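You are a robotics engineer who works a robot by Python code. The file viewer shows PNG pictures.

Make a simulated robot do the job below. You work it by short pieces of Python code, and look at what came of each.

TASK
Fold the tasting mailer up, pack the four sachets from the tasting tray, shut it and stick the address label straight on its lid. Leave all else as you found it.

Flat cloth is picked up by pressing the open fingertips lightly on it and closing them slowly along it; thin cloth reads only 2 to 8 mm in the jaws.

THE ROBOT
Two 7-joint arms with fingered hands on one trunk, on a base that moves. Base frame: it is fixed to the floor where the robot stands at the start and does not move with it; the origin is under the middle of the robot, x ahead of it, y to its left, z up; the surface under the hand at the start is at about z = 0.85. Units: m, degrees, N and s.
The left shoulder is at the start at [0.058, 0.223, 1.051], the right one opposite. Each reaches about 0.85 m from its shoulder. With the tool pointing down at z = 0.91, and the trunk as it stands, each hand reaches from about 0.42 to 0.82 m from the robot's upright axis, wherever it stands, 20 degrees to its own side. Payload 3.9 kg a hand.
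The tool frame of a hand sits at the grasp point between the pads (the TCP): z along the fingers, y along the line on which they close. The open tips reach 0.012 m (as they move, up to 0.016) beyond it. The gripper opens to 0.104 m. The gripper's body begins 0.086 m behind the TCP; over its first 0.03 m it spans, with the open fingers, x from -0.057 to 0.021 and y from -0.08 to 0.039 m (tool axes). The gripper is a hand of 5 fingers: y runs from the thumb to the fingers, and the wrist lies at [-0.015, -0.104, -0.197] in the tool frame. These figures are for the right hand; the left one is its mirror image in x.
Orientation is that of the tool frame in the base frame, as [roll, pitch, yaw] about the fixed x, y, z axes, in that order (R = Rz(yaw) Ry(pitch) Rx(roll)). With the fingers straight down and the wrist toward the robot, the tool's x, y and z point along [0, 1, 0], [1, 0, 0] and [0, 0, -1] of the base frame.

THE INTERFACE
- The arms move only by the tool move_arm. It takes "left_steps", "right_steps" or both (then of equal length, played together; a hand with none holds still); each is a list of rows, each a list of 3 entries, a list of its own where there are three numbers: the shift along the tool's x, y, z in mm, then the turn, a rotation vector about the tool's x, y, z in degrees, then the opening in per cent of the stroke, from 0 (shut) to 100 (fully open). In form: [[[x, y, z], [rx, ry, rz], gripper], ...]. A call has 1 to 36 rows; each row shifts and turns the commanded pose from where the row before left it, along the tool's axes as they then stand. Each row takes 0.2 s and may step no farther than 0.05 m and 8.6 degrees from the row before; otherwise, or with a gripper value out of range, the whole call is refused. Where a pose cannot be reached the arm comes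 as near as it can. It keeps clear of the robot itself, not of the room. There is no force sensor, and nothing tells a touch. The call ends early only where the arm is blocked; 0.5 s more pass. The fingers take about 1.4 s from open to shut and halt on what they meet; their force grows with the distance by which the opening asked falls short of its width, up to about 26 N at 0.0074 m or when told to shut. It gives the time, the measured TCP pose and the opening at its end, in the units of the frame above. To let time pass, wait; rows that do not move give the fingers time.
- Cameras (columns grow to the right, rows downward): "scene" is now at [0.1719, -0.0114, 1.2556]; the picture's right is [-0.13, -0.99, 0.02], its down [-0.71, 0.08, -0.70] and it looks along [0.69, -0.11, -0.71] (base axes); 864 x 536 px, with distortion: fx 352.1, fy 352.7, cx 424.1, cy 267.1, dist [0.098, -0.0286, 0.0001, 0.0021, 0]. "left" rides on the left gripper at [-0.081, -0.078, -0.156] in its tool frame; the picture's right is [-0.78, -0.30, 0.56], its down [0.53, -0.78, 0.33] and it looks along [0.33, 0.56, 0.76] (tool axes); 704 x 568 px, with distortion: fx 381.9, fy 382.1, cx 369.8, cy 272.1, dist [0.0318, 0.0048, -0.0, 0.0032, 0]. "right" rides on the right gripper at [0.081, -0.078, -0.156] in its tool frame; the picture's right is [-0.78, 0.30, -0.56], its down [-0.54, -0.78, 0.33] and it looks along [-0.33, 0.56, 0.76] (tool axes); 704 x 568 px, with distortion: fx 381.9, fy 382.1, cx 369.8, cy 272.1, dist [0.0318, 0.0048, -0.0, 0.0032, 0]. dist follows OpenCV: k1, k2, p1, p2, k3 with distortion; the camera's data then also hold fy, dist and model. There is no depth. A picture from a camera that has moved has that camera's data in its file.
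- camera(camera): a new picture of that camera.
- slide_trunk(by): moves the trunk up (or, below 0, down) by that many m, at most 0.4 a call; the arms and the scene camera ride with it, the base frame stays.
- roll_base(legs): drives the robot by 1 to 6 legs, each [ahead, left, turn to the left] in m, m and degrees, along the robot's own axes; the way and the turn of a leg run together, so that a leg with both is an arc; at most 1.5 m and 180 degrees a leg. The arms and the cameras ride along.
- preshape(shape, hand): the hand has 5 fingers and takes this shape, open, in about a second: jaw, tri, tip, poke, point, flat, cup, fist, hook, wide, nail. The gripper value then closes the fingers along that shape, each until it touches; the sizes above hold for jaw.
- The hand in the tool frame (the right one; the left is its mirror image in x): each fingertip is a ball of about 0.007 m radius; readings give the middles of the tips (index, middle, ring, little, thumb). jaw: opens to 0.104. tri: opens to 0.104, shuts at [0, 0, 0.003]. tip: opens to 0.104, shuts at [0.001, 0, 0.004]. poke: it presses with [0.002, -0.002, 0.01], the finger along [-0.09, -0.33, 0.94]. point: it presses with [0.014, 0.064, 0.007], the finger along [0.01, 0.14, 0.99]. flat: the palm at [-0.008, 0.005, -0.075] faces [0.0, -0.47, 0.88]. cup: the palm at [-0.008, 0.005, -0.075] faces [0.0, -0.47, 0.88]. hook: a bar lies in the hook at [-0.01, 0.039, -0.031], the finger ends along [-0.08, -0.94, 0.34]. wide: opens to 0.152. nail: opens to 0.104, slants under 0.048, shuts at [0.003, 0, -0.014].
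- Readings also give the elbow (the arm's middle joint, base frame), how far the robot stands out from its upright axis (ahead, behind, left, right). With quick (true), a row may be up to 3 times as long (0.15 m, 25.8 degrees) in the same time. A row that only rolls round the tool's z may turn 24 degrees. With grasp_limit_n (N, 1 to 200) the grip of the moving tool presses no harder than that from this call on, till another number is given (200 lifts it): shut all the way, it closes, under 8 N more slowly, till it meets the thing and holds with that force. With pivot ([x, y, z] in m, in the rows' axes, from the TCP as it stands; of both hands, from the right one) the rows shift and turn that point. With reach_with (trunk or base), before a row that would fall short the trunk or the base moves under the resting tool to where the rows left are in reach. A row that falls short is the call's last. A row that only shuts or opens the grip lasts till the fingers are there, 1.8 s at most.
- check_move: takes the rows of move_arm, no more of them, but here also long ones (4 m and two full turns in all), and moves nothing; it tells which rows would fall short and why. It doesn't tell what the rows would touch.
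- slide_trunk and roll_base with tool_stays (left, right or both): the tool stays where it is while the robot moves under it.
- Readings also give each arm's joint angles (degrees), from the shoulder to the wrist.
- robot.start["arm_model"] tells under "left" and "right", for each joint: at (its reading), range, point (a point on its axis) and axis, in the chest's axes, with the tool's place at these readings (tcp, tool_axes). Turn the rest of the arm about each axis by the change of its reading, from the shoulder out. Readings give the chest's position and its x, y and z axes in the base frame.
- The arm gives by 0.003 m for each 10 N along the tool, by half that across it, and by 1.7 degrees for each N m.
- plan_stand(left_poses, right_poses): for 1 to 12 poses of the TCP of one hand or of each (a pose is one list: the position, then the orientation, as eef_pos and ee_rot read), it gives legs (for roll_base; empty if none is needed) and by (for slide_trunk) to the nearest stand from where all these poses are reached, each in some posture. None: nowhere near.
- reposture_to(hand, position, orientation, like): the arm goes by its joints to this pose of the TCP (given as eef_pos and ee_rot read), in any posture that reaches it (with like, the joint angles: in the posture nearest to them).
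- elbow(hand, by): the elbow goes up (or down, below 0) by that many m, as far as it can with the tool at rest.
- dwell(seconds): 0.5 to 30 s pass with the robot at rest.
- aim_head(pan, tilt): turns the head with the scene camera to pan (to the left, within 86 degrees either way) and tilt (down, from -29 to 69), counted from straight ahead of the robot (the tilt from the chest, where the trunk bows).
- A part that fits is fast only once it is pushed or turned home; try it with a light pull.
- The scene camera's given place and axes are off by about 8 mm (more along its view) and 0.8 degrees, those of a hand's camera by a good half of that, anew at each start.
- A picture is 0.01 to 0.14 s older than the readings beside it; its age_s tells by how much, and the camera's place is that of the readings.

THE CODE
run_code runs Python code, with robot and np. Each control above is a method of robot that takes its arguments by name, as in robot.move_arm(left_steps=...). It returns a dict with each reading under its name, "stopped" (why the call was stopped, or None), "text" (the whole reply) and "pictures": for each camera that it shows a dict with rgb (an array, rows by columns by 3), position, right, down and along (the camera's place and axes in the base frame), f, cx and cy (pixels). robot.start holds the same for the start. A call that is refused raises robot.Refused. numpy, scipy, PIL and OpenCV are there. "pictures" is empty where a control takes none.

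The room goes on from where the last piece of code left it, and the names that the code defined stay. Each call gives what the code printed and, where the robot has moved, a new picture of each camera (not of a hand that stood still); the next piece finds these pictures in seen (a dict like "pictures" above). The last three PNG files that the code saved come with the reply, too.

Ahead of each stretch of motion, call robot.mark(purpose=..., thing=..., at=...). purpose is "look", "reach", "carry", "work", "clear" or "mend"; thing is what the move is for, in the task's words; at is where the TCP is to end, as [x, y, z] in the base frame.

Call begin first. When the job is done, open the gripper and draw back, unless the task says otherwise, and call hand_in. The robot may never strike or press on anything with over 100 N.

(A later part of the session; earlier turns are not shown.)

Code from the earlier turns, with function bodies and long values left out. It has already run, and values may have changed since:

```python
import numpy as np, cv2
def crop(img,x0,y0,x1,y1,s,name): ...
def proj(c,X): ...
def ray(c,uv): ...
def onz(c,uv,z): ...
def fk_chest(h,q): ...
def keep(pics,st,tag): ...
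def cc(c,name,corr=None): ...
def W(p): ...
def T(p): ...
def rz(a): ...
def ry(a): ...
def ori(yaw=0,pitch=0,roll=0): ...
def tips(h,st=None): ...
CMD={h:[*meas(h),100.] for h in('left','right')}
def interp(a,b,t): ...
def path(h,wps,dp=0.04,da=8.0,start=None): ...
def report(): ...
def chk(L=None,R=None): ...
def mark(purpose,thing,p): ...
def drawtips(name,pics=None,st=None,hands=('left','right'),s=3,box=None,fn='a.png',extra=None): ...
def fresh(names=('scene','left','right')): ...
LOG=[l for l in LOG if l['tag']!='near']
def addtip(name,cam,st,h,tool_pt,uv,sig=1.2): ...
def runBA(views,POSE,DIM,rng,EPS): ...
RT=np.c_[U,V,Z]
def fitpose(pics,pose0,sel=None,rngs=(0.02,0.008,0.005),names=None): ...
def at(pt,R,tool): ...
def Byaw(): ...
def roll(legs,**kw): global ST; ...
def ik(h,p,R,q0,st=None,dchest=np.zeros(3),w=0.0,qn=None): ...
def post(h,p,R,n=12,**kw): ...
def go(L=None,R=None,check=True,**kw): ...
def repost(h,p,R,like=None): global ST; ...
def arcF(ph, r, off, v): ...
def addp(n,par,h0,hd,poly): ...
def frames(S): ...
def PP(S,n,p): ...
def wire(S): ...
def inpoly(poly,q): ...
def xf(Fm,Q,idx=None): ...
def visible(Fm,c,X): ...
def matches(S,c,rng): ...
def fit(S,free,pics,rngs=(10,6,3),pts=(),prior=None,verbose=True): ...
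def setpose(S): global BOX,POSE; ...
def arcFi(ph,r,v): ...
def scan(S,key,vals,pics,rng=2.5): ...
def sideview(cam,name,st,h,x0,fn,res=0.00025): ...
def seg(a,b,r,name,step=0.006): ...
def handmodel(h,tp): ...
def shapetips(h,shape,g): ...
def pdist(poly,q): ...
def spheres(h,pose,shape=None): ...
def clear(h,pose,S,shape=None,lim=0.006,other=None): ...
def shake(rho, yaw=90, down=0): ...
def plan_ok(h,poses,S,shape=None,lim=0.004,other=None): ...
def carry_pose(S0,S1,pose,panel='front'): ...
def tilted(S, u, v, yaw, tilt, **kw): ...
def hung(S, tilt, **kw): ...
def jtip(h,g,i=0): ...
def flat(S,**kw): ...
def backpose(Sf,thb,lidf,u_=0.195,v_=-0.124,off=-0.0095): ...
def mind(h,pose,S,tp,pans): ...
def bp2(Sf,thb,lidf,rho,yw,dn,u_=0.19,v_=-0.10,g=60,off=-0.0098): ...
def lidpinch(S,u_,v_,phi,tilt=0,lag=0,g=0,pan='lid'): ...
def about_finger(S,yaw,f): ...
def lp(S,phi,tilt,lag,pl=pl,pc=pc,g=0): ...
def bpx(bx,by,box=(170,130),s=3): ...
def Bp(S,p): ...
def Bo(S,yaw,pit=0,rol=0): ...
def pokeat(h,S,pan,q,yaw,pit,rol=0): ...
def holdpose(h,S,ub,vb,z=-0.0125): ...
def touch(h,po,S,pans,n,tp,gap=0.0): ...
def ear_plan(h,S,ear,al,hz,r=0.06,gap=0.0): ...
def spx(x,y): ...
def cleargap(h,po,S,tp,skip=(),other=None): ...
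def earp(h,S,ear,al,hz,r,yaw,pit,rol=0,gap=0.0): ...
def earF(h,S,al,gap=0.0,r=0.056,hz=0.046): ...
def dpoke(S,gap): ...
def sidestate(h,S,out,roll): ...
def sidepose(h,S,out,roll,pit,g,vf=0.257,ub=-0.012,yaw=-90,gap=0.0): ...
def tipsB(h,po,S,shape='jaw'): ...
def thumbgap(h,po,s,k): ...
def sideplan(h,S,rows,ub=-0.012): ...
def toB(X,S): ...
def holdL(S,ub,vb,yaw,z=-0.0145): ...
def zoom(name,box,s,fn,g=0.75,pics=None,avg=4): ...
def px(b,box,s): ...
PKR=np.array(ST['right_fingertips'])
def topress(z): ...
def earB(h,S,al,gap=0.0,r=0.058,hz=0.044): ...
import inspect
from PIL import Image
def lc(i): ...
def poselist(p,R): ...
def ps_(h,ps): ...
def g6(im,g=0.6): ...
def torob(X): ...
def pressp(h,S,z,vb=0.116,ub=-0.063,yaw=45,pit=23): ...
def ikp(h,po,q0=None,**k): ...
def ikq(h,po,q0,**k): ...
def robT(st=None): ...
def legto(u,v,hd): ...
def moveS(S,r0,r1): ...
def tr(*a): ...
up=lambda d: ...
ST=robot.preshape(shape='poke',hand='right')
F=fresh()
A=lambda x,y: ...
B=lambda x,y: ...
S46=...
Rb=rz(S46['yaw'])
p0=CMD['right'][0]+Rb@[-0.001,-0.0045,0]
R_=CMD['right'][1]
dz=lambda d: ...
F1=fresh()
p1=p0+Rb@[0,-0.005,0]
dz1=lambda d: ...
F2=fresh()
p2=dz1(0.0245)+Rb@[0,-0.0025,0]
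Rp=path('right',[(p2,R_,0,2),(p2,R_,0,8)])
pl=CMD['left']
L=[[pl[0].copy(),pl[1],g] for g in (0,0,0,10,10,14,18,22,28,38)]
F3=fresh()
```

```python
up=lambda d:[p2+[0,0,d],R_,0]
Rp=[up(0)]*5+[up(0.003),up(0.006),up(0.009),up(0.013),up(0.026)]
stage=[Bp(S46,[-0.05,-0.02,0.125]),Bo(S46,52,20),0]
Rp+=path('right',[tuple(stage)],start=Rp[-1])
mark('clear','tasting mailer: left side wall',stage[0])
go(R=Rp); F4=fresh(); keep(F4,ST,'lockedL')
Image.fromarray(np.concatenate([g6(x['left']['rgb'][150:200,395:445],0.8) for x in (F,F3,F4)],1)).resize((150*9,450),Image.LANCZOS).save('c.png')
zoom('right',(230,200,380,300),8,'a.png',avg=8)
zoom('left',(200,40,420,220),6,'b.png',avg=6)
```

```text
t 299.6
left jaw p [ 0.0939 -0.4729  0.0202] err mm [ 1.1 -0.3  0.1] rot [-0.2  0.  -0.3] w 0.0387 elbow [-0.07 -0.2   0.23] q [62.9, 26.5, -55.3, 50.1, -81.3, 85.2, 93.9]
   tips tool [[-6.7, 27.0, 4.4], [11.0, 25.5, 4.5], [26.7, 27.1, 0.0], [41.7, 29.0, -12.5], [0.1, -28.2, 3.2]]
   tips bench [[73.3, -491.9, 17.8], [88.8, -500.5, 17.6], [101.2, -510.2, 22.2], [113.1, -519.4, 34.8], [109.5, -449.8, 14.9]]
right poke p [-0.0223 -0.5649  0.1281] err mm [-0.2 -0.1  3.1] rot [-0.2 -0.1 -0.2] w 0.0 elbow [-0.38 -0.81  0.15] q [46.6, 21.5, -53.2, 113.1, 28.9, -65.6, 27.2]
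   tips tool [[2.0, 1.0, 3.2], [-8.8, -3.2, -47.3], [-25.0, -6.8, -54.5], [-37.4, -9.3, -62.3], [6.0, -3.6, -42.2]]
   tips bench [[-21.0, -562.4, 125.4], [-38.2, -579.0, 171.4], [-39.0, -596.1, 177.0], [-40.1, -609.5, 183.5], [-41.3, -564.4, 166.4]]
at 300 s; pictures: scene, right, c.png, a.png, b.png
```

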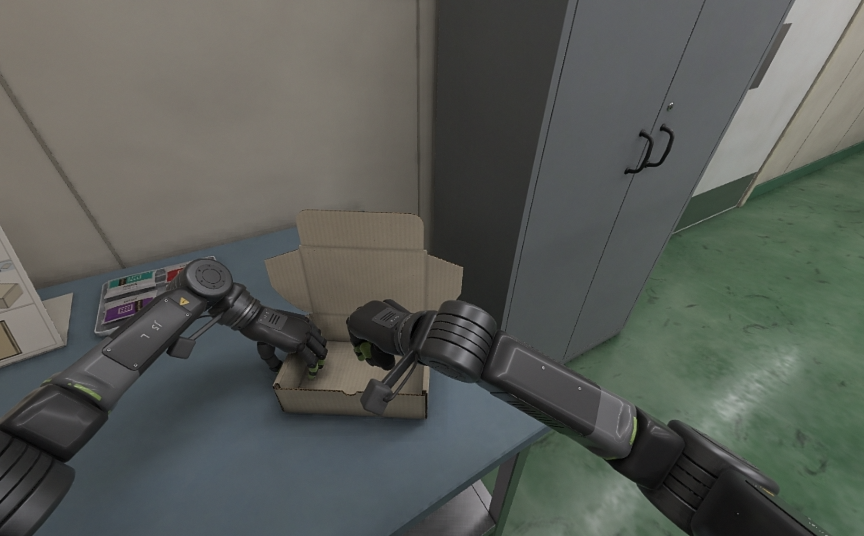

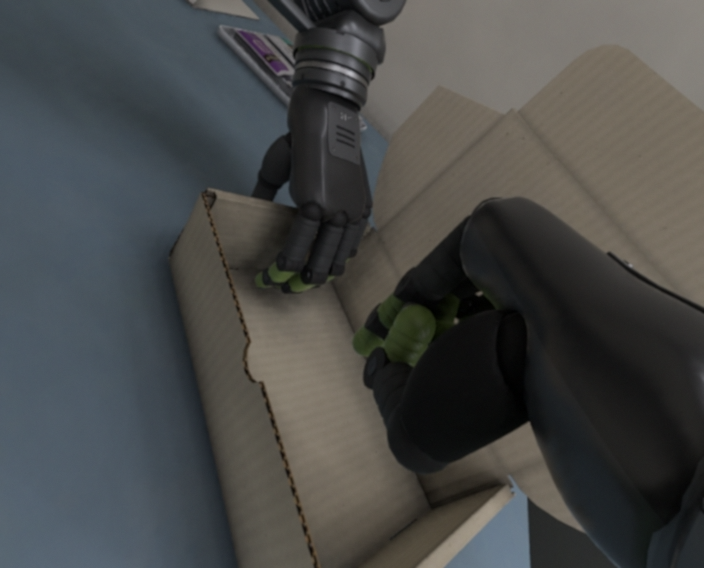

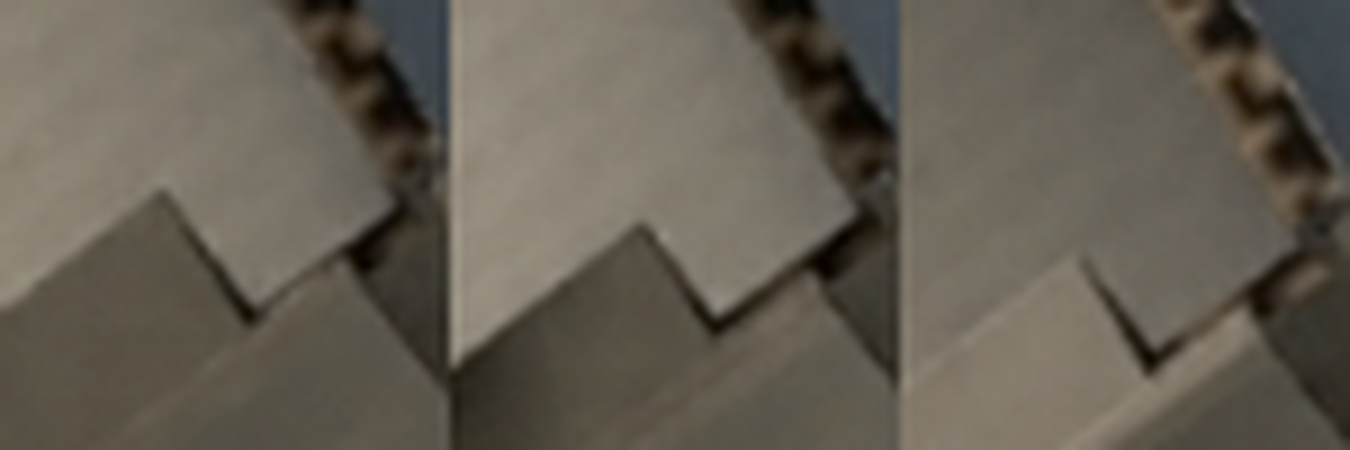

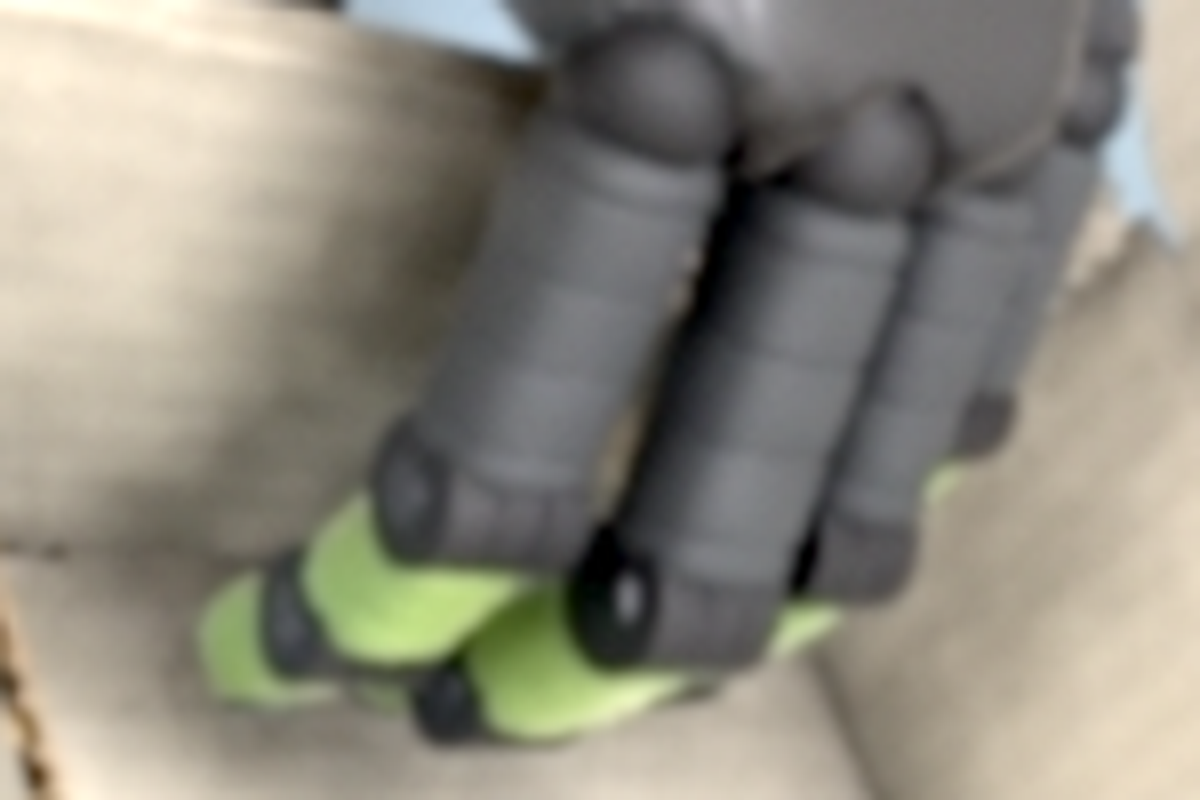

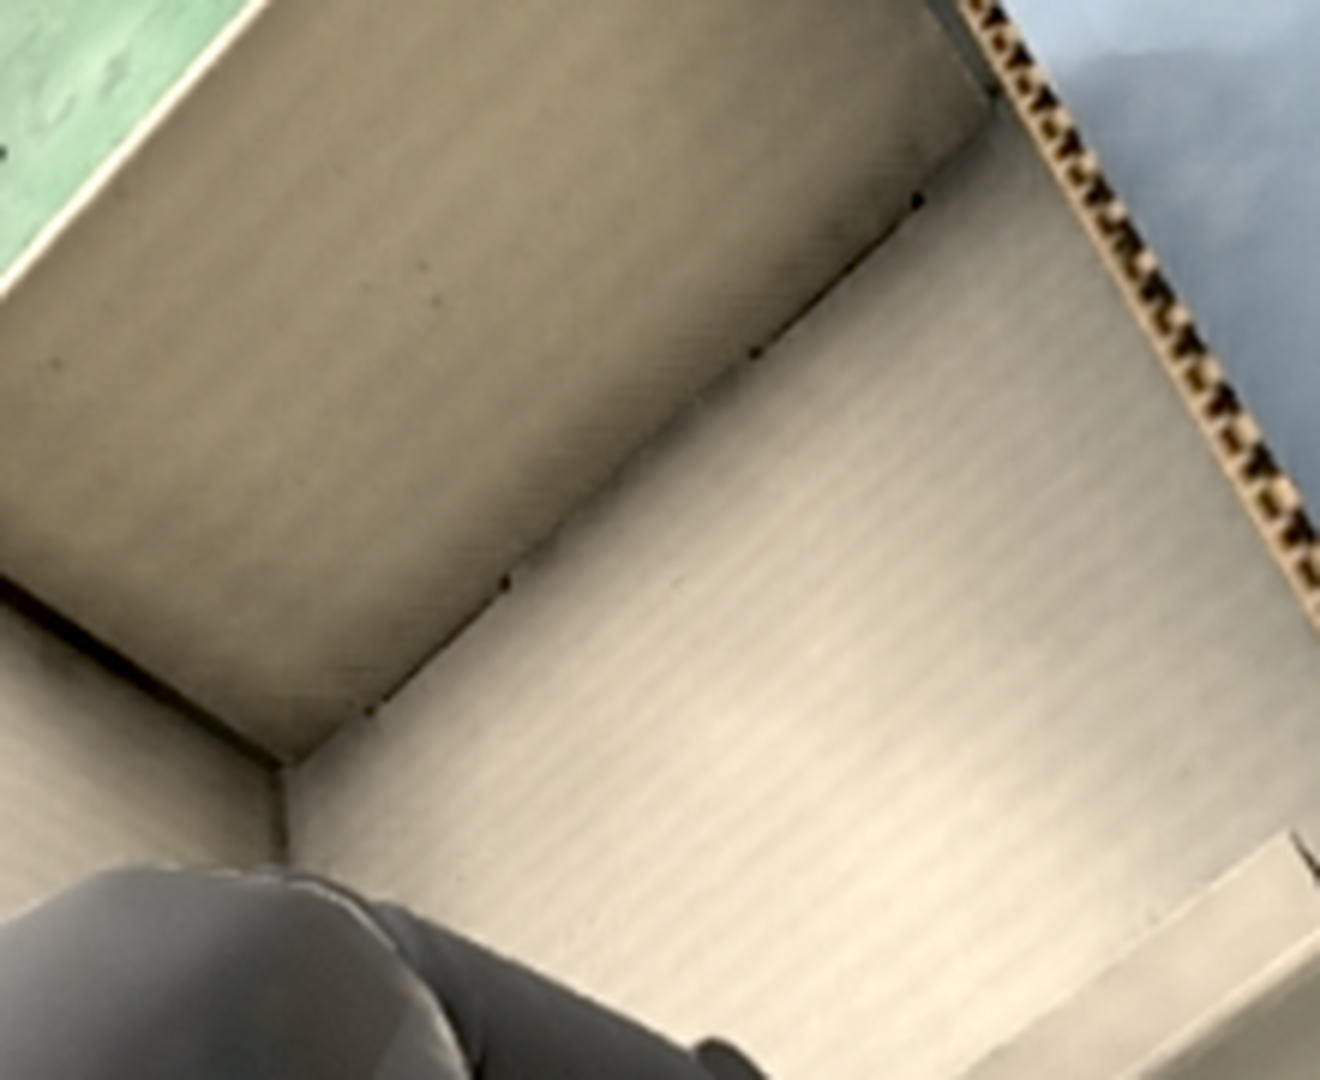

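```python
print([(i,e['name'],e['tag']) for i,e in enumerate(LOG) if i>=27])
iS=[i for i,e in enumerate(LOG) if e['name']=='scene' and e['tag']=='prepressR'][0]
crop(g6(lc(iS)['rgb'],0.8),0,160,280,340,5,'a.png')
crop(g6(lc(3)['rgb'],0.8),110,100,460,290,4,'b.png')
```

```text
[(27, 'scene', 'pinchR'), (28, 'left', 'pinchR'), (29, 'right', 'pinchR'), (30, 'scene', 'prepressR'), (31, 'left', 'prepressR'), (32, 'right', 'prepressR'), (33, 'scene', 'pressR1'), (34, 'left', 'pressR1'), (35, 'right', 'pressR1'), (36, 'scene', 'pressR2'), (37, 'left', 'pressR2'), (38, 'right', 'pressR2'), (39, 'scene', 'lockedR'), (40, 'left', 'lockedR'), (41, 'right', 'lockedR'), (42, 'scene', 'lockedR2'), (43, 'left', 'lockedR2'), (44, 'right', 'lockedR2'), (45, 'scene', 'prepressL'), (46, 'left', 'prepressL'), (47, 'right', 'prepressL'), (48, 'scene', 'pressL2'), (49, 'left', 'pressL2'), (50, 'right', 'pressL2'), (51, 'scene', 'lockedL'), (52, 'left', 'lockedL'), (53, 'right', 'lockedL')]
at 300 s; pictures: a.png, b.png
```

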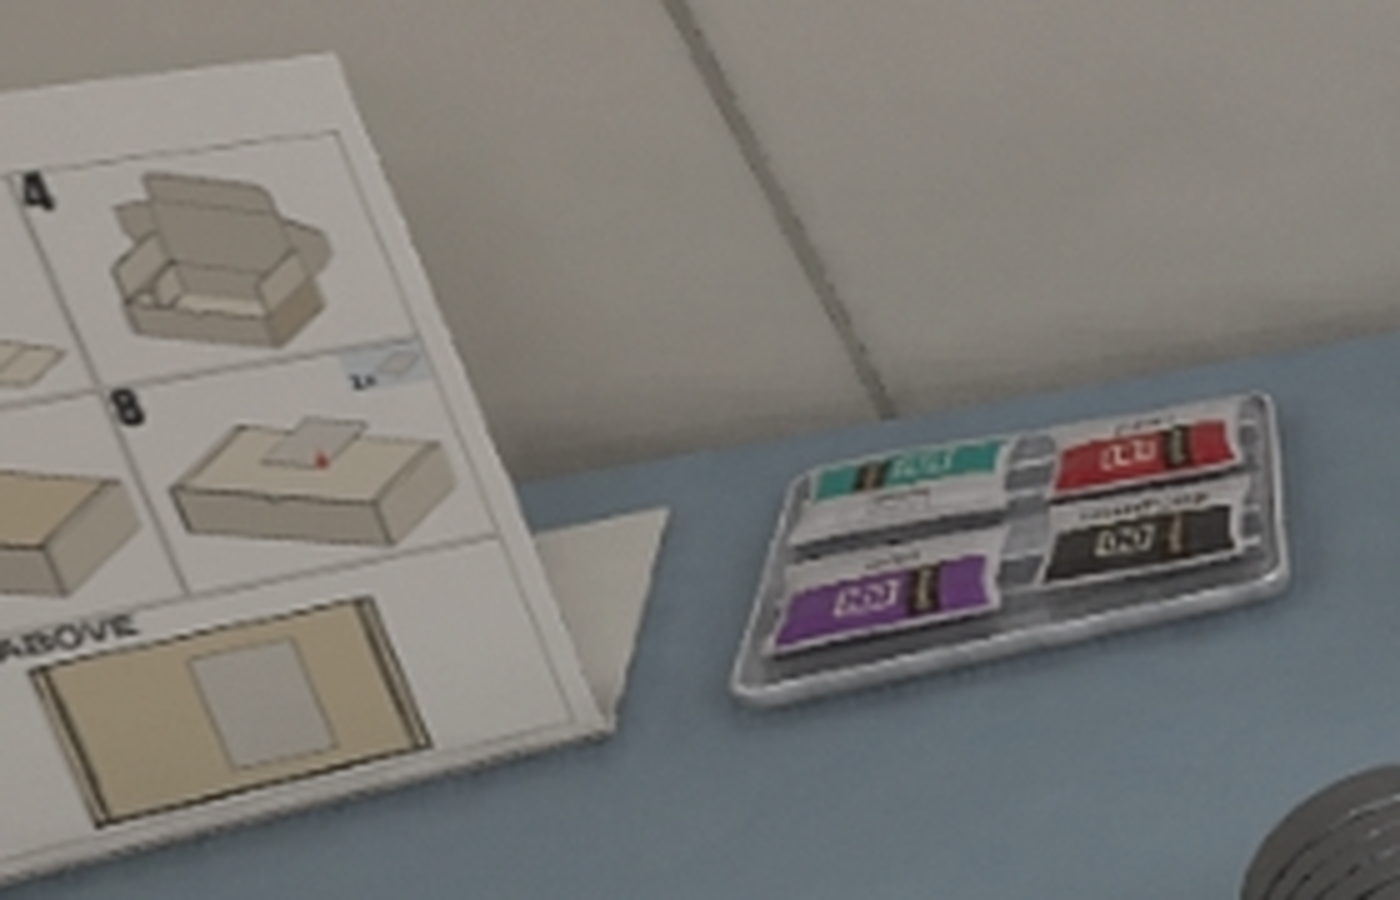

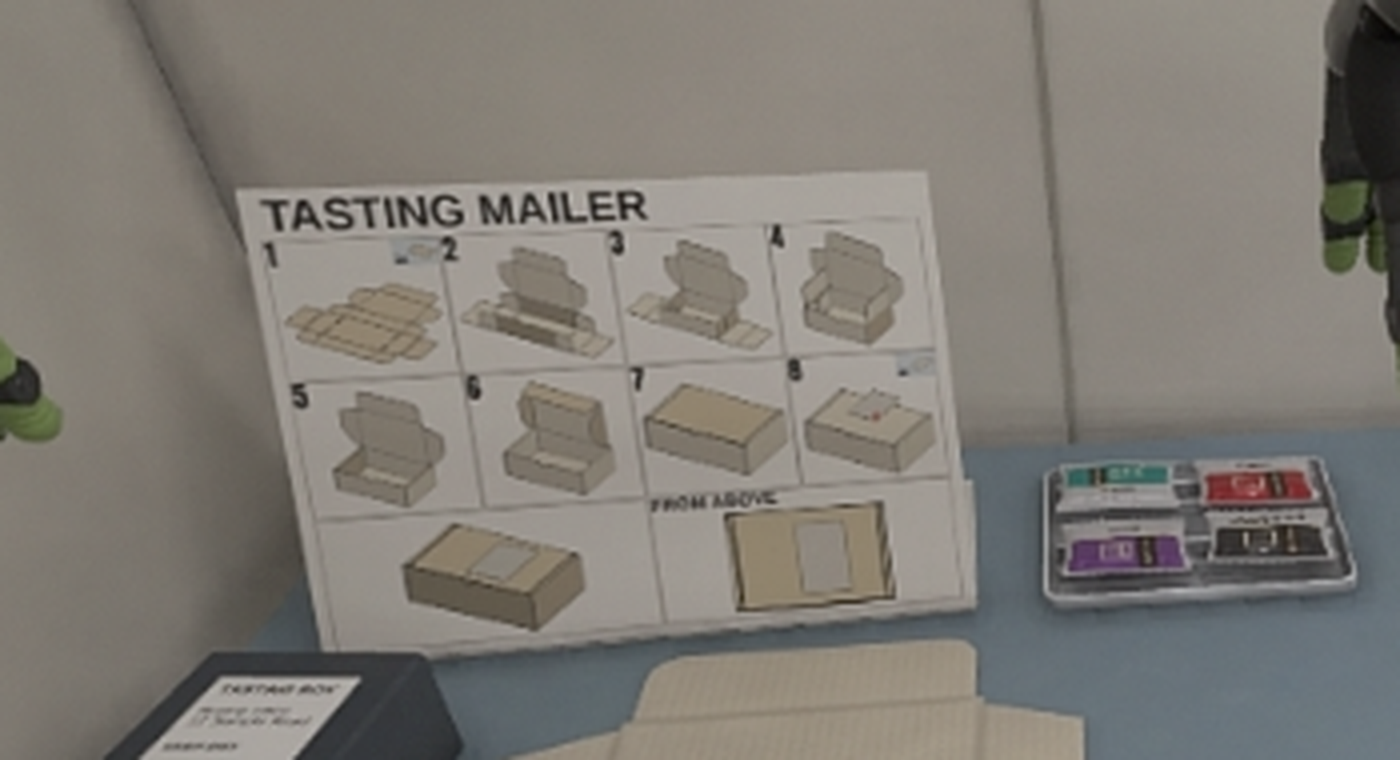

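```python
A=lambda x,y:(x/5-0.5,160+y/5-0.5); B=lambda x,y:(110+x/4-0.5,100+y/4-0.5)
res={}
for k,a,b in [('card top R',A(333,52),B(927,171)),('card bot R',A(612,735),B(976,608)),('support R',A(670,507),B(974,481)),('tray NL',A(738,692),B(1047,592)),('tray NR',A(1284,575),B(1355,572)),('tray FR',A(1268,396),B(1322,458)),('tray FL',A(800,470),B(1046,466)),
   ('frame BR',A(578,722),B(964,598)),('frame TR',A(337,130),B(918,217))]:
    X=tr((lc(iS),a),(lc(3),b)); res[k]=T(X); print(k,T(X).round(4),(proj(lc(iS),X)[0]-a).round(1),(proj(lc(3),X)[0]-b).round(1))
print('card bot L',T(onz(lc(3),B(322,660),0.853)), T(onz(lc(3),B(976,608),0.853)))
# homography of the card from its frame in view 3, then the close view
import cv2
def und(c,uv):
    r=np.array([ray(c,p) for p in uv]) if 'ray' in globals() else None
    return r
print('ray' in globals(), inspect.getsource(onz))
```

```text
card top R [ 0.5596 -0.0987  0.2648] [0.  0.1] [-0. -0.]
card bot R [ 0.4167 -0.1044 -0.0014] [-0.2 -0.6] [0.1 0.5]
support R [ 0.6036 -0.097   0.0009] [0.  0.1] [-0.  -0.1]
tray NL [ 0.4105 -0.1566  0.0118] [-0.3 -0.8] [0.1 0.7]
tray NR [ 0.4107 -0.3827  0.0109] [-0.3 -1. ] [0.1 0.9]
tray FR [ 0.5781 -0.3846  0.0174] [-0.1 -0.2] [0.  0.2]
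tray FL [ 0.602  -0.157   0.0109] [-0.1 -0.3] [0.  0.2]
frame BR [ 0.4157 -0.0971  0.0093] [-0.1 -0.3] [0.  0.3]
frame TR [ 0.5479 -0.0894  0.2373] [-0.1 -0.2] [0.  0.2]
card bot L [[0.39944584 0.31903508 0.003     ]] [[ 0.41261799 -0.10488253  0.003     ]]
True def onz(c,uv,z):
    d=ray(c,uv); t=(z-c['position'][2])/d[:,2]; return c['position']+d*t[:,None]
at 300 s; pictures: none, as the robot has not moved
```

```python
def chestrel(st):
    x,y,hd=st['robot x, y, heading']; c=np.array(st['chest position']); d=(c-[x,y,0])@rz(hd); return round(d[0],3),round(d[1],3),round(c[2],3),round(float(np.degrees(np.arcsin(-st['chest axes'][0][2]))),1),st['trunk travel left (down, up)']
print(sorted(set(str(chestrel(e['st'])) for e in LOG)))
def fakest(u,v,hd,zc):
    f=(1.2085-zc)/(1.2085-1.0576); off=-0.025+0.049*f; pit=1.2+8.5*f
    Rw=RT@rz(hd); c=W([u,v,0])+Rw@[off,0,0]; c[2]=zc
    return {'chest axes':(Rw@ry(pit)).T.tolist(),'chest position':c.tolist()}
SACH={'purple':(0.451,-0.2155),'black':(0.452,-0.3235),'red':(0.539,-0.324),'teal':(0.541,-0.214)}
qn=np.array([88.0,50.1,-27.4,103.8,64.4,-100,31.3]); qf=np.array(ST['left_joint angles'])
for stand in [(-0.405,-0.35,-55,1.058),(-0.405,-0.35,-55,1.02),(-0.42,-0.34,-60,1.02),(-0.40,-0.37,-45,1.02),(-0.41,-0.33,-65,1.05)]:
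    st=fakest(*stand); print(stand)
    for k in ('black','red','teal'):
        for q0 in (qn,qf):
            q,e,el,wr,m=ik('left',np.r_[SACH[k],0.019],ori(0,8),q0,st=st); print('  ',k,q.round(),round(e,1),el.round(2),round(m))
    for yaw,vb in((0,0.045),(0,-0.05),(-90,0.04),(-90,-0.04)):
        for q0 in (qn,qf):
            q,e,el,wr,m=ik('left',Bp(S46,[0,vb,0.02]),Bo(S46,yaw,8),q0,st=st); print('   place',yaw,vb,q.round(),round(e,1),el.round(2),round(m))
```

```text
['(np.float64(-0.02), np.float64(0.005), np.float64(1.213), 1.1, [-0.325, 0.066])', '(np.float64(-0.021), np.float64(0.001), np.float64(1.208), 1.2, [-0.322, 0.069])', '(np.float64(-0.021), np.float64(0.002), np.float64(1.208), 1.2, [-0.322, 0.069])', '(np.float64(-0.021), np.float64(0.004), np.float64(1.209), 1.2, [-0.322, 0.069])', '(np.float64(-0.021), np.float64(0.006), np.float64(1.209), 1.1, [-0.325, 0.066])', '(np.float64(-0.023), np.float64(-0.003), np.float64(1.208), 1.2, [-0.323, 0.069])', '(np.float64(-0.023), np.float64(0.002), np.float64(1.21), 1.2, [-0.323, 0.068])', '(np.float64(-0.024), np.float64(-0.002), np.float64(1.208), 1.2, [-0.323, 0.069])', '(np.float64(-0.024), np.float64(-0.002), np.float64(1.209), 1.2, [-0.323, 0.069])', '(np.float64(-0.024), np.float64(-0.003), np.float64(1.208), 1.2, [-0.323, 0.069])', '(np.float64(-0.024), np.float64(0.003), np.float64(1.208), 1.0, [-0.322, 0.069])', '(np.float64(-0.025), np.float64(-0.001), np.float64(1.209), 1.0, [-0.323, 0.068])', '(np.float64(-0.025), np.float64(-0.003), np.float64(1.208), 1.1, [-0.323, 0.069])', '(np.float64(-0.026), np.float64(-0.002), np.float64(1.208), 1.1, [-0.323, 0.069])', '(np.float64(-0.026), np.float64(-0.004), np.float64(1.209), 1.2, [-0.323, 0.069])', '(np.float64(-0.027), np.float64(-0.001), np.float64(1.208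), 1.0, [-0.323, 0.068])', '(np.float64(0.024), np.float64(0.005), np.float64(1.058), 9.7, [-0.175, 0.216])']
(-0.405, -0.35, -55, 1.058)
   black [ 22.  78.   2.  79.  44. -69.  47.] 0.0 [ 0.09 -0.12  0.14] 46
   black [  42.   44.   43.   76. -164.   83.  172.] 70.2 [ 0.08 -0.25  0.02] 0
   red [ 69.  67. -32.  45.  42. -61.  27.] 0.0 [ 0.13 -0.2   0.15] 43
   red [  98.   55.   -8.    2. -164.   49.  172.] 45.0 [ 0.14 -0.28  0.22] 0
   teal [ 56.  76. -22.  42.  54. -56.  15.] 0.0 [ 0.11 -0.15  0.16] 40
   teal [  62.   61.   25.   37. -164.   64.  172.] 15.5 [ 0.12 -0.21  0.12] 0
   place 0 0.045 [ 77.  68. -66. 144.  43. -99.  87.] 1.8 [ 0.13 -0.21  0.16] 0
   place 0 0.045 [ 81.  69. -70. 144.  43. -98.  88.] 1.8 [ 0.13 -0.21  0.17] 0
   place 0 -0.05 [ 103.   47.  -94.  136.   47. -101.  105.] 0.0 [ 0.13 -0.34  0.21] 8
   place 0 -0.05 [  88.   47.  -78.  136.   42. -109.   97.] 0.0 [ 0.13 -0.34  0.16] 6
   place -90 0.04 [ 40.  71. -20. 115. 107. -71. -38.] 0.0 [ 0.11 -0.16  0.11] 29
   place -90 0.04 [ 61.  79. -47. 115. -66.  62. 138.] 0.0 [ 0.11 -0.15  0.16] 29
   place -90 -0.04 [ 55.  58. -34. 116.  95. -72. -25.] 0.0 [ 0.12 -0.23  0.09] 28
   place -90 -0.04 [ 92.  69. -81. 116. -71.  52. 150.] 0.0 [ 0.13 -0.21  0.19] 22
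(-0.405, -0.35, -55, 1.02)
   black [ 22.  79.  10.  81.  45. -75.  43.] 0.0 [ 0.1  -0.12  0.11] 40
   black [  47.   47.   42.   78. -164.   89.  172.] 69.4 [ 0.1  -0.25 -0.  ] 0
   red [ 69.  65. -13.  48.  31. -69.  20.] 0.0 [ 0.14 -0.22  0.1 ] 46
   red [ 107.   55.  -14.    2. -164.   53.  172.] 46.8 [ 0.14 -0.28  0.2 ] 0
   teal [ 58.  69.  10.  44.  31. -68.   5.] 0.0 [ 0.13 -0.19  0.1 ] 42
   teal [  66.   63.   24.   40. -164.   70.  172.] 14.8 [ 0.13 -0.22  0.09] 0
   place 0 0.045 [ 123.   70. -102.  144.   57.  -92.   93.] 8.9 [ 0.14 -0.21  0.21] 0
   place 0 0.045 [ -4. 147.  11. 144.  58. -49. 121.] 8.9 [ 0.02 -0.26  0.42] 0
   place 0 -0.05 [ 106.   48.  -85.  138.   54. -107.  103.] 0.0 [ 0.14 -0.34  0.18] 6
   place 0 -0.05 [-39. 139.  57. 138.  63. -83. 117.] 0.0 [ 0.1  -0.34  0.32] 6
   place -90 0.04 [ 42.  66.  -9. 117. 106. -81. -32.] 0.0 [ 0.11 -0.18  0.06] 27
   place -90 0.04 [ 68.  81. -45. 117. -63.  65. 142.] 0.0 [ 0.12 -0.15  0.14] 27
   place -90 -0.04 [ 60.  58. -29. 118.  98. -78. -21.] 0.0 [ 0.13 -0.25  0.05] 26
   place -90 -0.04 [ 83.  68. -61. 118. -73.  62. 155.] 0.0 [ 0.14 -0.22  0.13] 17
(-0.42, -0.34, -60, 1.02)
   black [ 16.  72.  29.  78.  37. -79.  34.] 0.0 [ 0.09 -0.16  0.07] 36
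   black [  43.   51.   48.   75. -164.   87.  172.] 64.5 [ 0.09 -0.26  0.  ] 0
   red [ 67.  68.  -8.  43.  31. -67.  17.] 0.0 [ 0.13 -0.24  0.11] 41
   red [ 107.   61.  -14.    2. -164.   52.  172.] 38.8 [ 0.14 -0.29  0.2 ] 0
   teal [ 57.  72.  17.  37.  27. -66.   0.] 0.0 [ 0.12 -0.21  0.11] 35
   teal [  66.   68.   25.   34. -164.   66.  172.] 8.4 [ 0.13 -0.23  0.11] 0
   place 0 0.045 [100.  78. -77. 144.  55. -96.  86.] 9.6 [ 0.13 -0.21  0.17] 0
   place 0 0.045 [  2. 147.   0. 144.  56. -45. 121.] 9.6 [-0.   -0.26  0.43] 0
   place 0 -0.05 [ 115.   56.  -95.  139.   56. -101.  104.] 0.0 [ 0.13 -0.33  0.21] 5
   place 0 -0.05 [-27. 137.  42. 139.  64. -76. 119.] 0.0 [ 0.08 -0.33  0.35] 5
   place -90 0.04 [ 26.  73.   5. 116. 110. -78. -36.] 0.0 [ 0.1  -0.17  0.08] 28
   place -90 0.04 [ 54.  90. -35. 116. -57.  62. 136.] 0.0 [ 0.1  -0.15  0.16] 28
   place -90 -0.04 [ 51.  62. -18. 117.  99. -79. -23.] 0.0 [ 0.11 -0.25  0.05] 27
   place -90 -0.04 [ 86.  77. -65. 117. -69.  60. 152.] 0.0 [ 0.13 -0.21  0.15] 20
(-0.4, -0.37, -45, 1.02)
   black [ 63.  69. -28.  78.  41. -77.  41.] 0.0 [ 0.1  -0.13  0.1 ] 38
   black [ 108.   44.  -14.    2. -164.   63.  172.] 103.0 [ 0.13 -0.27  0.21] 0
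   red [ 82.  52. -23.  42.  27. -68.  19.] 0.0 [ 0.13 -0.23  0.11] 40
   red [ 105.   44.  -12.    2. -164.   52.  172.] 46.3 [ 0.13 -0.27  0.2 ] 0
   teal [ 77.  60. -16.  40.  34. -65.   7.] 0.0 [ 0.12 -0.18  0.11] 38
   teal [ 106.   51.  -18.    2. -160.   52.  172.] 20.2 [ 0.13 -0.23  0.2 ] 0
   place 0 0.045 [107.  59. -86. 142.  53. -95.  91.] 0.0 [ 0.13 -0.21  0.18] 2
   place 0 0.045 [-23. 137.  37. 142.  58. -64. 111.] 0.0 [ 0.07 -0.22  0.36] 2
   place 0 -0.05 [ 110.   37.  -90.  134.   55. -101.  103.] 0.0 [ 0.13 -0.33  0.2 ] 10
   place 0 -0.05 [-47. 147.  67. 134.  62. -84. 114.] 0.0 [ 0.1  -0.32  0.3 ] 0
   place -90 0.04 [ 64.  59. -34. 113. 106. -79. -33.] 0.0 [ 0.11 -0.17  0.07] 31
   place -90 0.04 [ 94.  69. -74. 113. -61.  63. 140.] 0.0 [ 0.12 -0.15  0.15] 31
   place -90 -0.04 [ 70.  47. -41. 114.  97. -78. -23.] 0.0 [ 0.12 -0.25  0.05] 30
   place -90 -0.04 [ 85.  55. -62. 113. -75.  65. 155.] 0.0 [ 0.13 -0.22  0.12] 17
(-0.41, -0.33, -65, 1.05)
   black [-10.  69.  48.  82.  37. -76.  37.] 0.0 [ 0.09 -0.14  0.09] 39
   black [  31.   49.   59.   78. -164.   86.  172.] 63.1 [ 0.09 -0.26  0.01] 0
   red [ 42.  69.  16.  49.  27. -67.  18.] 0.0 [ 0.13 -0.23  0.11] 47
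   red [ 100.   66.   -9.    2. -164.   51.  172.] 43.8 [ 0.15 -0.29  0.21] 0
   teal [ 32.  69.  44.  44.  23. -67.  -0.] 0.0 [ 0.12 -0.21  0.11] 42
   teal [  41.   68.   47.   41. -164.   67.  172.] 9.7 [ 0.13 -0.23  0.11] 0
   place 0 0.045 [ 150.   78. -140.  144.   52.  -86.   96.] 18.5 [ 0.13 -0.22  0.24] 0
   place 0 0.045 [ -5. 147.  -4. 144.  48. -46. 131.] 18.5 [ 0.02 -0.3   0.45] 0
   place 0 -0.05 [  97.   59.  -85.  140.   47. -107.  103.] 0.0 [ 0.14 -0.35  0.19] 4
   place 0 -0.05 [ 110.   59. -100.  140.   50. -101.  108.] 0.0 [ 0.14 -0.34  0.22] 4
   place -90 0.04 [ -2.  73.  25. 119. 108. -73. -38.] 0.0 [ 0.1  -0.16  0.11] 25
   place -90 0.04 [ -7.  76.  28. 119. -70.  70. 141.] 0.0 [ 0.11 -0.15  0.12] 25
   place -90 -0.04 [ 37.  71. -16. 120. 100. -68. -25.] 0.0 [ 0.13 -0.23  0.1 ] 24
   place -90 -0.04 [ 64.  81. -50. 120. -72.  56. 152.] 0.0 [ 0.14 -0.21  0.17] 20
at 300 s; pictures: none, as the robot has not moved
```

```python
S47=fit(dict(S46,stripL=86,inL=94),['u','v','yaw','front','back','outL','outR','lid','dustL','dustR'],F4,rngs=(6,3))
Rb=rz(S47['yaw']); pl=CMD['left'][0].copy(); RL=CMD['left'][1]
print(toB(W(tips('left')),S47).round(4))
w=[(pl+Rb@[-0.003,-0.001,0.03],RL,42,1),(pl+Rb@[-0.008,-0.001,0.06],RL,42,1),(pl+Rb@[-0.015,0,0.09],RL,42,1),(Bp(S47,[-0.12,0.22,0.20]),ori(-95,10),70),(np.array([-0.04,-0.24,0.24]),ori(-75,15),85)]
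L=path('left',w)
r0=robT(); rel=lambda r,p:np.r_[r[:2],0]+rz(r[2])@np.array(p)
park=[rel(r0,[0.42,-0.27,0.20]),ori(r0[2]+45,20),0]
Rp=path('right',[tuple(park)])
for i,p in enumerate(L):
    q,e,el,wr,m=ikq('left',p,ST['left_joint angles']); print(p[0].round(3),cleargap('left',p,S47,'jaw'),q.round(),round(e))
print([cleargap('right',p,S47,PKR) for p in Rp]); print(ikq('right',park,ST['right_joint angles']))
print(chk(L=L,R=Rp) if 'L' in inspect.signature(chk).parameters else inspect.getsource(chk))
```

```text
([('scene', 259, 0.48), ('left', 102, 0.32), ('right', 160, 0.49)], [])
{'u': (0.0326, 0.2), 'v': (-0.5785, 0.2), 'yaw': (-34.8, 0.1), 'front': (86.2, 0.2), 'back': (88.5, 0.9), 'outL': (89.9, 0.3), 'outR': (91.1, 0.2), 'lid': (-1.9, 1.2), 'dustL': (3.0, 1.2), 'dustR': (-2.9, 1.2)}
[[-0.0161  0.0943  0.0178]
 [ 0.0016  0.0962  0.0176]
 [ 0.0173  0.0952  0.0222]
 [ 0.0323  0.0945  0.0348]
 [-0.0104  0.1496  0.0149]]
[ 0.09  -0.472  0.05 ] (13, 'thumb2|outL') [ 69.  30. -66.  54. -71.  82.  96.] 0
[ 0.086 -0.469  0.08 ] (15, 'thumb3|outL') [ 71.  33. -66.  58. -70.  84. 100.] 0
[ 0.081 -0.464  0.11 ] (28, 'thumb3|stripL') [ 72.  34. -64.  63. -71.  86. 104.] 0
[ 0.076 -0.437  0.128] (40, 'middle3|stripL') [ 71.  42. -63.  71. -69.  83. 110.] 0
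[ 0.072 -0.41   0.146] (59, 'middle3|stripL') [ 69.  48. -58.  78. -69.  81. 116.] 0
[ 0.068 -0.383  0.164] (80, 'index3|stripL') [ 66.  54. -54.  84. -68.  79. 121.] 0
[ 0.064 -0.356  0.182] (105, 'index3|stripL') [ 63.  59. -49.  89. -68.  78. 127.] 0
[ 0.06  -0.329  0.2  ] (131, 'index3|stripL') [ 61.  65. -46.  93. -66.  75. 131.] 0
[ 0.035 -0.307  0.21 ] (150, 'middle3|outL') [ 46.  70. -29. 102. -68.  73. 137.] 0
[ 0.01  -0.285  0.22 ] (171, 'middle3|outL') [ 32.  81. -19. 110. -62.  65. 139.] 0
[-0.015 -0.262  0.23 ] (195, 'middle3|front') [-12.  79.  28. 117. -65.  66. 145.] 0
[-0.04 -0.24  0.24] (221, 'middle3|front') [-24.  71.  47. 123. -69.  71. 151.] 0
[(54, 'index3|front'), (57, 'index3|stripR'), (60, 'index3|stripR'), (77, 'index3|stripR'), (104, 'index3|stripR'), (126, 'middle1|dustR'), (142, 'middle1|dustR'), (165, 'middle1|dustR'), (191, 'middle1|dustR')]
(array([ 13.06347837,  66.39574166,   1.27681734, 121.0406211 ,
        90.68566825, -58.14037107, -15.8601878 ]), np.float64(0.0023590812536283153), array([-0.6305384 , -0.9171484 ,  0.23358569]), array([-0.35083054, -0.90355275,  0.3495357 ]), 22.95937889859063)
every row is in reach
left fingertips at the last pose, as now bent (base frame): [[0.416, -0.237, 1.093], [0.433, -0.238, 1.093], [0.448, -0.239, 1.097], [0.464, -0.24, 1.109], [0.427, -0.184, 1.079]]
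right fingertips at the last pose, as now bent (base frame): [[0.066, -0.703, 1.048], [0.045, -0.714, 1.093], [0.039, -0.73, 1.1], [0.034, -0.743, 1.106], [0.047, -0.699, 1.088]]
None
at 300 s; pictures: scene
```

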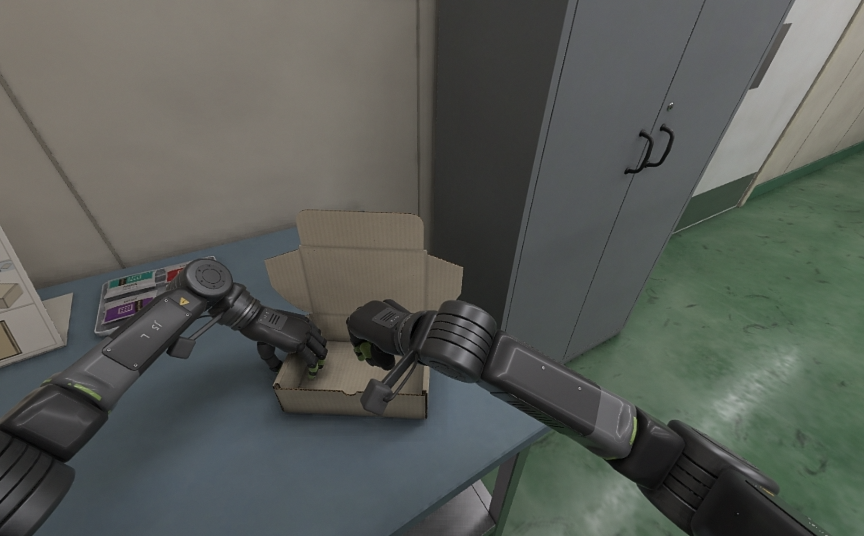

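```python
def fkT(h,q,st=None):
    st=ST if st is None else st
    C=np.array(st['chest axes']).T; c=np.array(st['chest position']); pp,RR_,pts,_=fk_chest(h,np.array(q,float))
    return T(C@pp+c),RT.T@C@RR_,T(pts@C.T+c)
w=w[:3]+[(Bp(S47,[-0.12,0.24,0.19]),ori(-95,10),80)]
L=path('left',w); qa=ikq('left',L[-1],ST['left_joint angles'])[0]
PACK=np.array([-0.41,-0.36,-50.])
def relpose(r_from,r_to,p,R):
    d=(np.r_[p[:2]-r_from[:2],0])@rz(r_from[2]); return np.r_[(np.r_[r_to[:2],0]+rz(r_to[2])@d)[:2],p[2]],rz(r_to[2]-r_from[2])@R
pb,Rb_=relpose(PACK,r0,np.array([0.27,-0.30,0.24]),ori(0,14))
qb,e,el,wr,m=ik('left',pb,Rb_,qn); print(L[-1][0].round(3),qa.round(),pb.round(3),qb.round(),e,el.round(2))
for f in np.linspace(0,1,9):
    p,R,pts=fkT('left',qa+(qb-qa)*f); print(p.round(3),cleargap('left',[p,R,80],S47,'jaw'),pts[3].round(2))
```

```text
[ 0.071 -0.313  0.19 ] [ 56.  64. -40.  90. -68.  78. 127.] [ 0.103 -0.057  0.24 ] [ 37. 103. -34. 119.  50. -74.  80.] 0.0006102537397160346 [-0.26  0.09  0.42]
[ 0.071 -0.313  0.19 ] (130, 'index3|outL') [-0.13 -0.    0.28]
[ 0.085 -0.347  0.247] (141, 'ring3|dustL') [-0.15  0.02  0.29]
[ 0.109 -0.354  0.309] (165, 'middle3|tuck') [-0.17  0.03  0.3 ]
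[ 0.143 -0.334  0.361] (206, 'index3|tuck') [-0.18  0.05  0.32]
[ 0.179 -0.291  0.386] (240, 'thumb3|dustL') [-0.2   0.06  0.33]
[ 0.205 -0.233  0.379] (275, 'thumb3|dustL') [-0.22  0.07  0.35]
[ 0.207 -0.17   0.342] (314, 'thumb3|dustL') [-0.23  0.08  0.37]
[ 0.174 -0.109  0.289] (357, 'camera|dustL') [-0.25  0.09  0.39]
[ 0.103 -0.057  0.24 ] (356, 'camera|dustL') [-0.26  0.09  0.42]
at 300 s; pictures: none, as the robot has not moved
```

```python
mark('clear','tasting mailer: left side wall',L[-1][0])
go(L=L,R=Rp,quiet=True); F=fresh(); keep(F,ST,'bothlocked')
Fb=F
mark('reach','sachets on the tasting tray',pb)
repost('left',pb,Rb_,like=qb)
ST=robot.aim_head(pan=35,tilt=58); report(); F=fresh()
zoom('left',(300,100,600,400),3,'a.png',pics=Fb)
Image.fromarray(Fb['scene']['rgb']).save('b.png')
```

```text
left jaw p [ 0.1026 -0.0576  0.2395] err mm [-0.6 -0.4 -0.5] rot [-0.2 -0.2 -0. ] w 0.0829 elbow [-0.26  0.09  0.41] q [37.9, 102.1, -34.4, 118.9, 49.9, -74.6, 80.1]
   tips tool [[-6.3, 47.9, 4.0], [11.6, 49.2, 3.8], [27.8, 48.6, 0.1], [43.1, 49.0, -15.1], [0.6, -50.0, 2.6]]
   tips bench [[147.9, -42.1, 247.4], [141.0, -25.5, 247.8], [132.5, -11.7, 251.2], [122.6, 0.6, 266.0], [59.6, -78.4, 224.7]]
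right poke p [-0.2    -0.8308  0.2012] err mm [ 2.1 -1.8  1.2] rot [-0.  -0.2 -0.3] w 0.0 elbow [-0.65 -0.94  0.33] q [30.2, 84.3, -27.2, 120.5, 102.7, -38.9, -19.4]
   tips tool [[2.0, 1.0, 3.2], [-8.8, -3.2, -47.3], [-25.0, -6.8, -54.5], [-37.4, -9.3, -62.3], [6.0, -3.6, -42.2]]
   tips bench [[-198.9, -828.2, 198.5], [-214.7, -845.9, 244.6], [-214.2, -863.1, 250.2], [-214.3, -876.4, 256.8], [-218.9, -831.6, 239.6]]
at 309 s; pictures: scene, right, left, a.png, b.png
```

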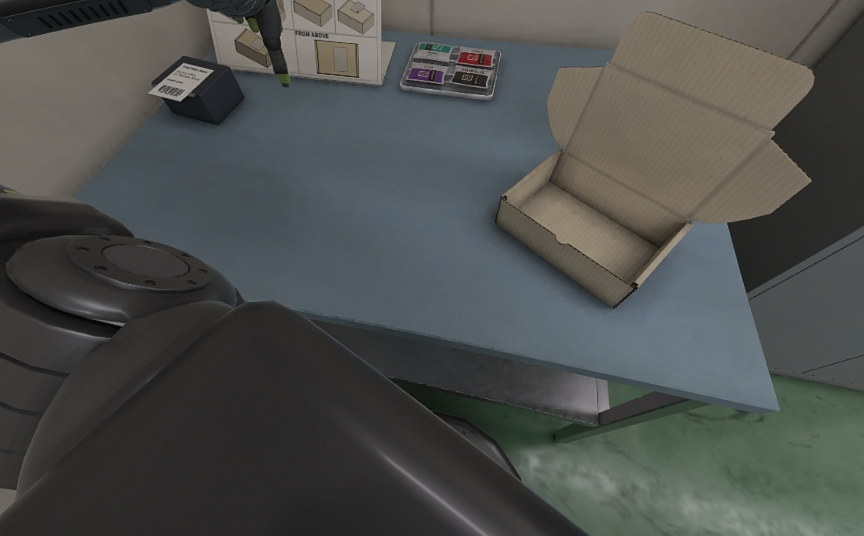

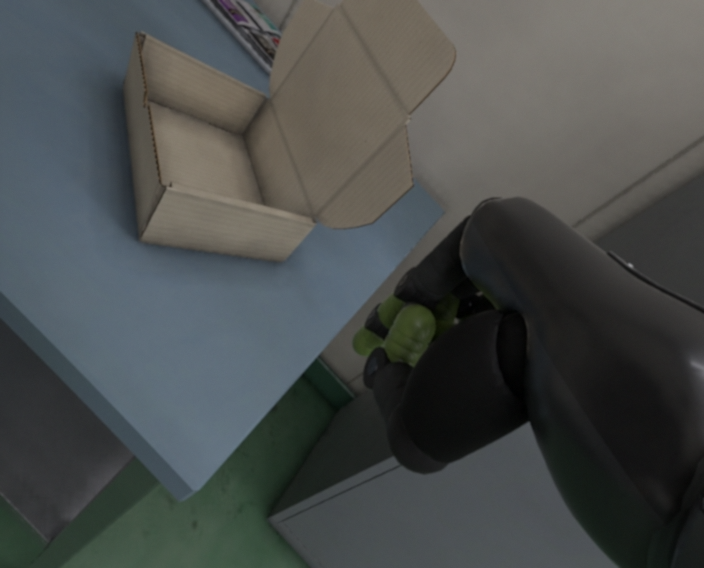

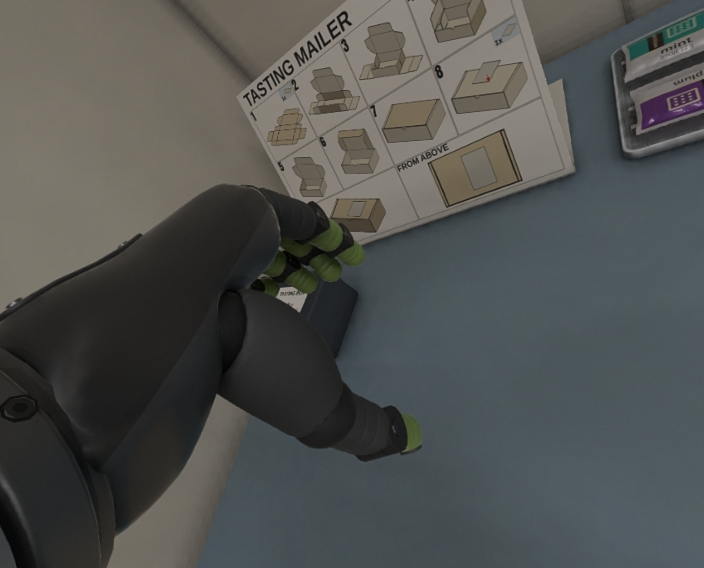

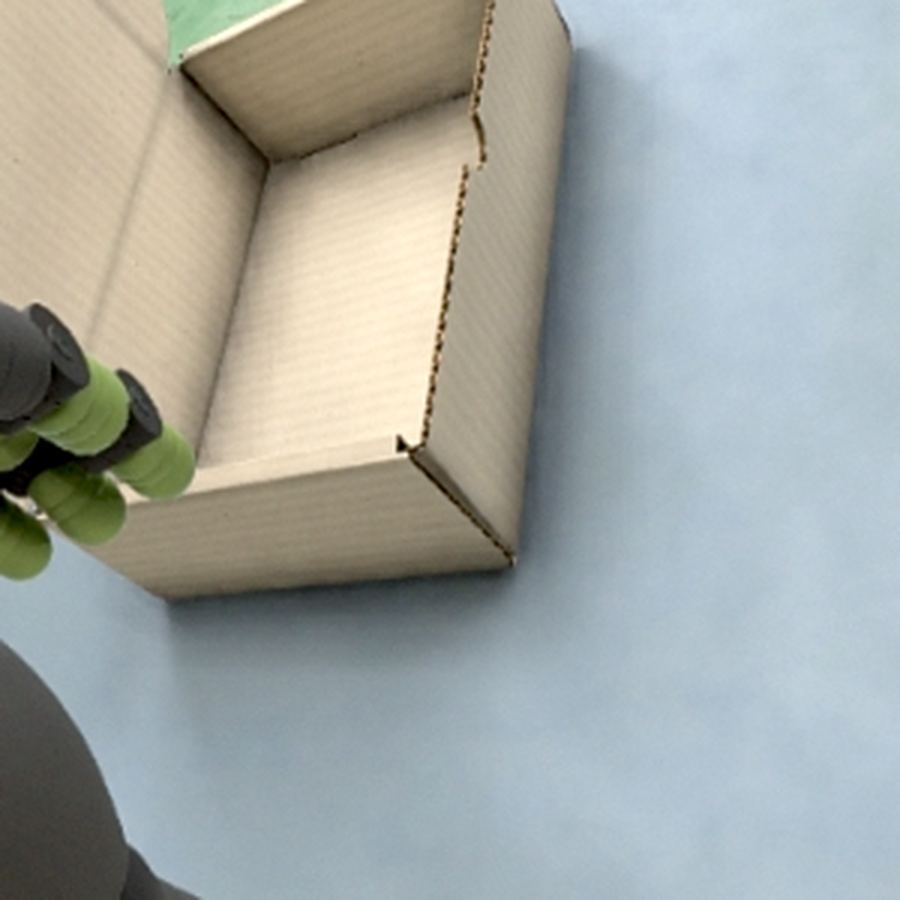

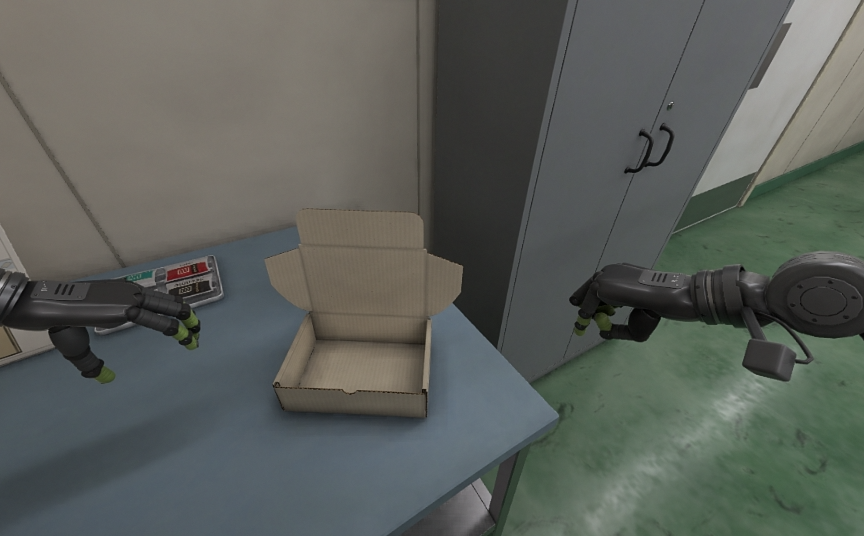

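```python
keep(F,ST,'toTray')
c=cc(F['scene'],'scene'); print([T(onz(c,uv,0.85))[0].round(3).tolist() for uv in [(310,315),(500,354),(775,402)]])
mark('reach','sachets on the tasting tray',[0.27,-0.30,0.24])
t0=ST['time_s']; roll([legto(*PACK)]); print(ST['time_s']-t0); report(); F=fresh(); keep(F,ST,'atTray')
```

```text
[[-0.212, -0.152, 0.0], [-0.215, -0.465, 0.0], [-0.202, -0.832, 0.0]]
robot [-0.404 -0.359  0.   ] -49.97624787980942 [0.464, 0.354, 0.63, 0.617]
2.099999999999966
left jaw p [ 0.27   -0.2972  0.2387] err mm [0. 0. 0.] rot [0. 0. 0.] w 0.0829 elbow [ 0.01 -0.    0.42] q [37.9, 102.1, -34.4, 118.9, 49.9, -74.6, 80.1]
   tips tool [[-6.3, 47.9, 4.0], [11.6, 49.2, 3.8], [27.8, 48.6, 0.1], [43.1, 49.0, -15.1], [0.6, -50.0, 2.6]]
   tips bench [[317.5, -303.2, 246.5], [318.6, -285.3, 247.0], [317.1, -269.1, 250.3], [313.7, -253.8, 265.1], [222.2, -296.8, 224.0]]
right poke p [-0.3438 -0.8552  0.202 ] err mm [0. 0. 0.] rot [0. 0. 0.] w 0.0 elbow [-0.79 -0.75  0.33] q [30.2, 84.3, -27.2, 120.5, 102.7, -38.9, -19.4]
   tips tool [[2.0, 1.0, 3.2], [-8.8, -3.2, -47.3], [-25.0, -6.8, -54.5], [-37.4, -9.3, -62.3], [6.0, -3.6, -42.2]]
   tips bench [[-341.6, -853.4, 199.3], [-363.6, -862.2, 245.4], [-370.7, -877.9, 251.0], [-376.8, -889.8, 257.5], [-361.0, -847.6, 240.4]]
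at 311 s; pictures: scene, right, left
```

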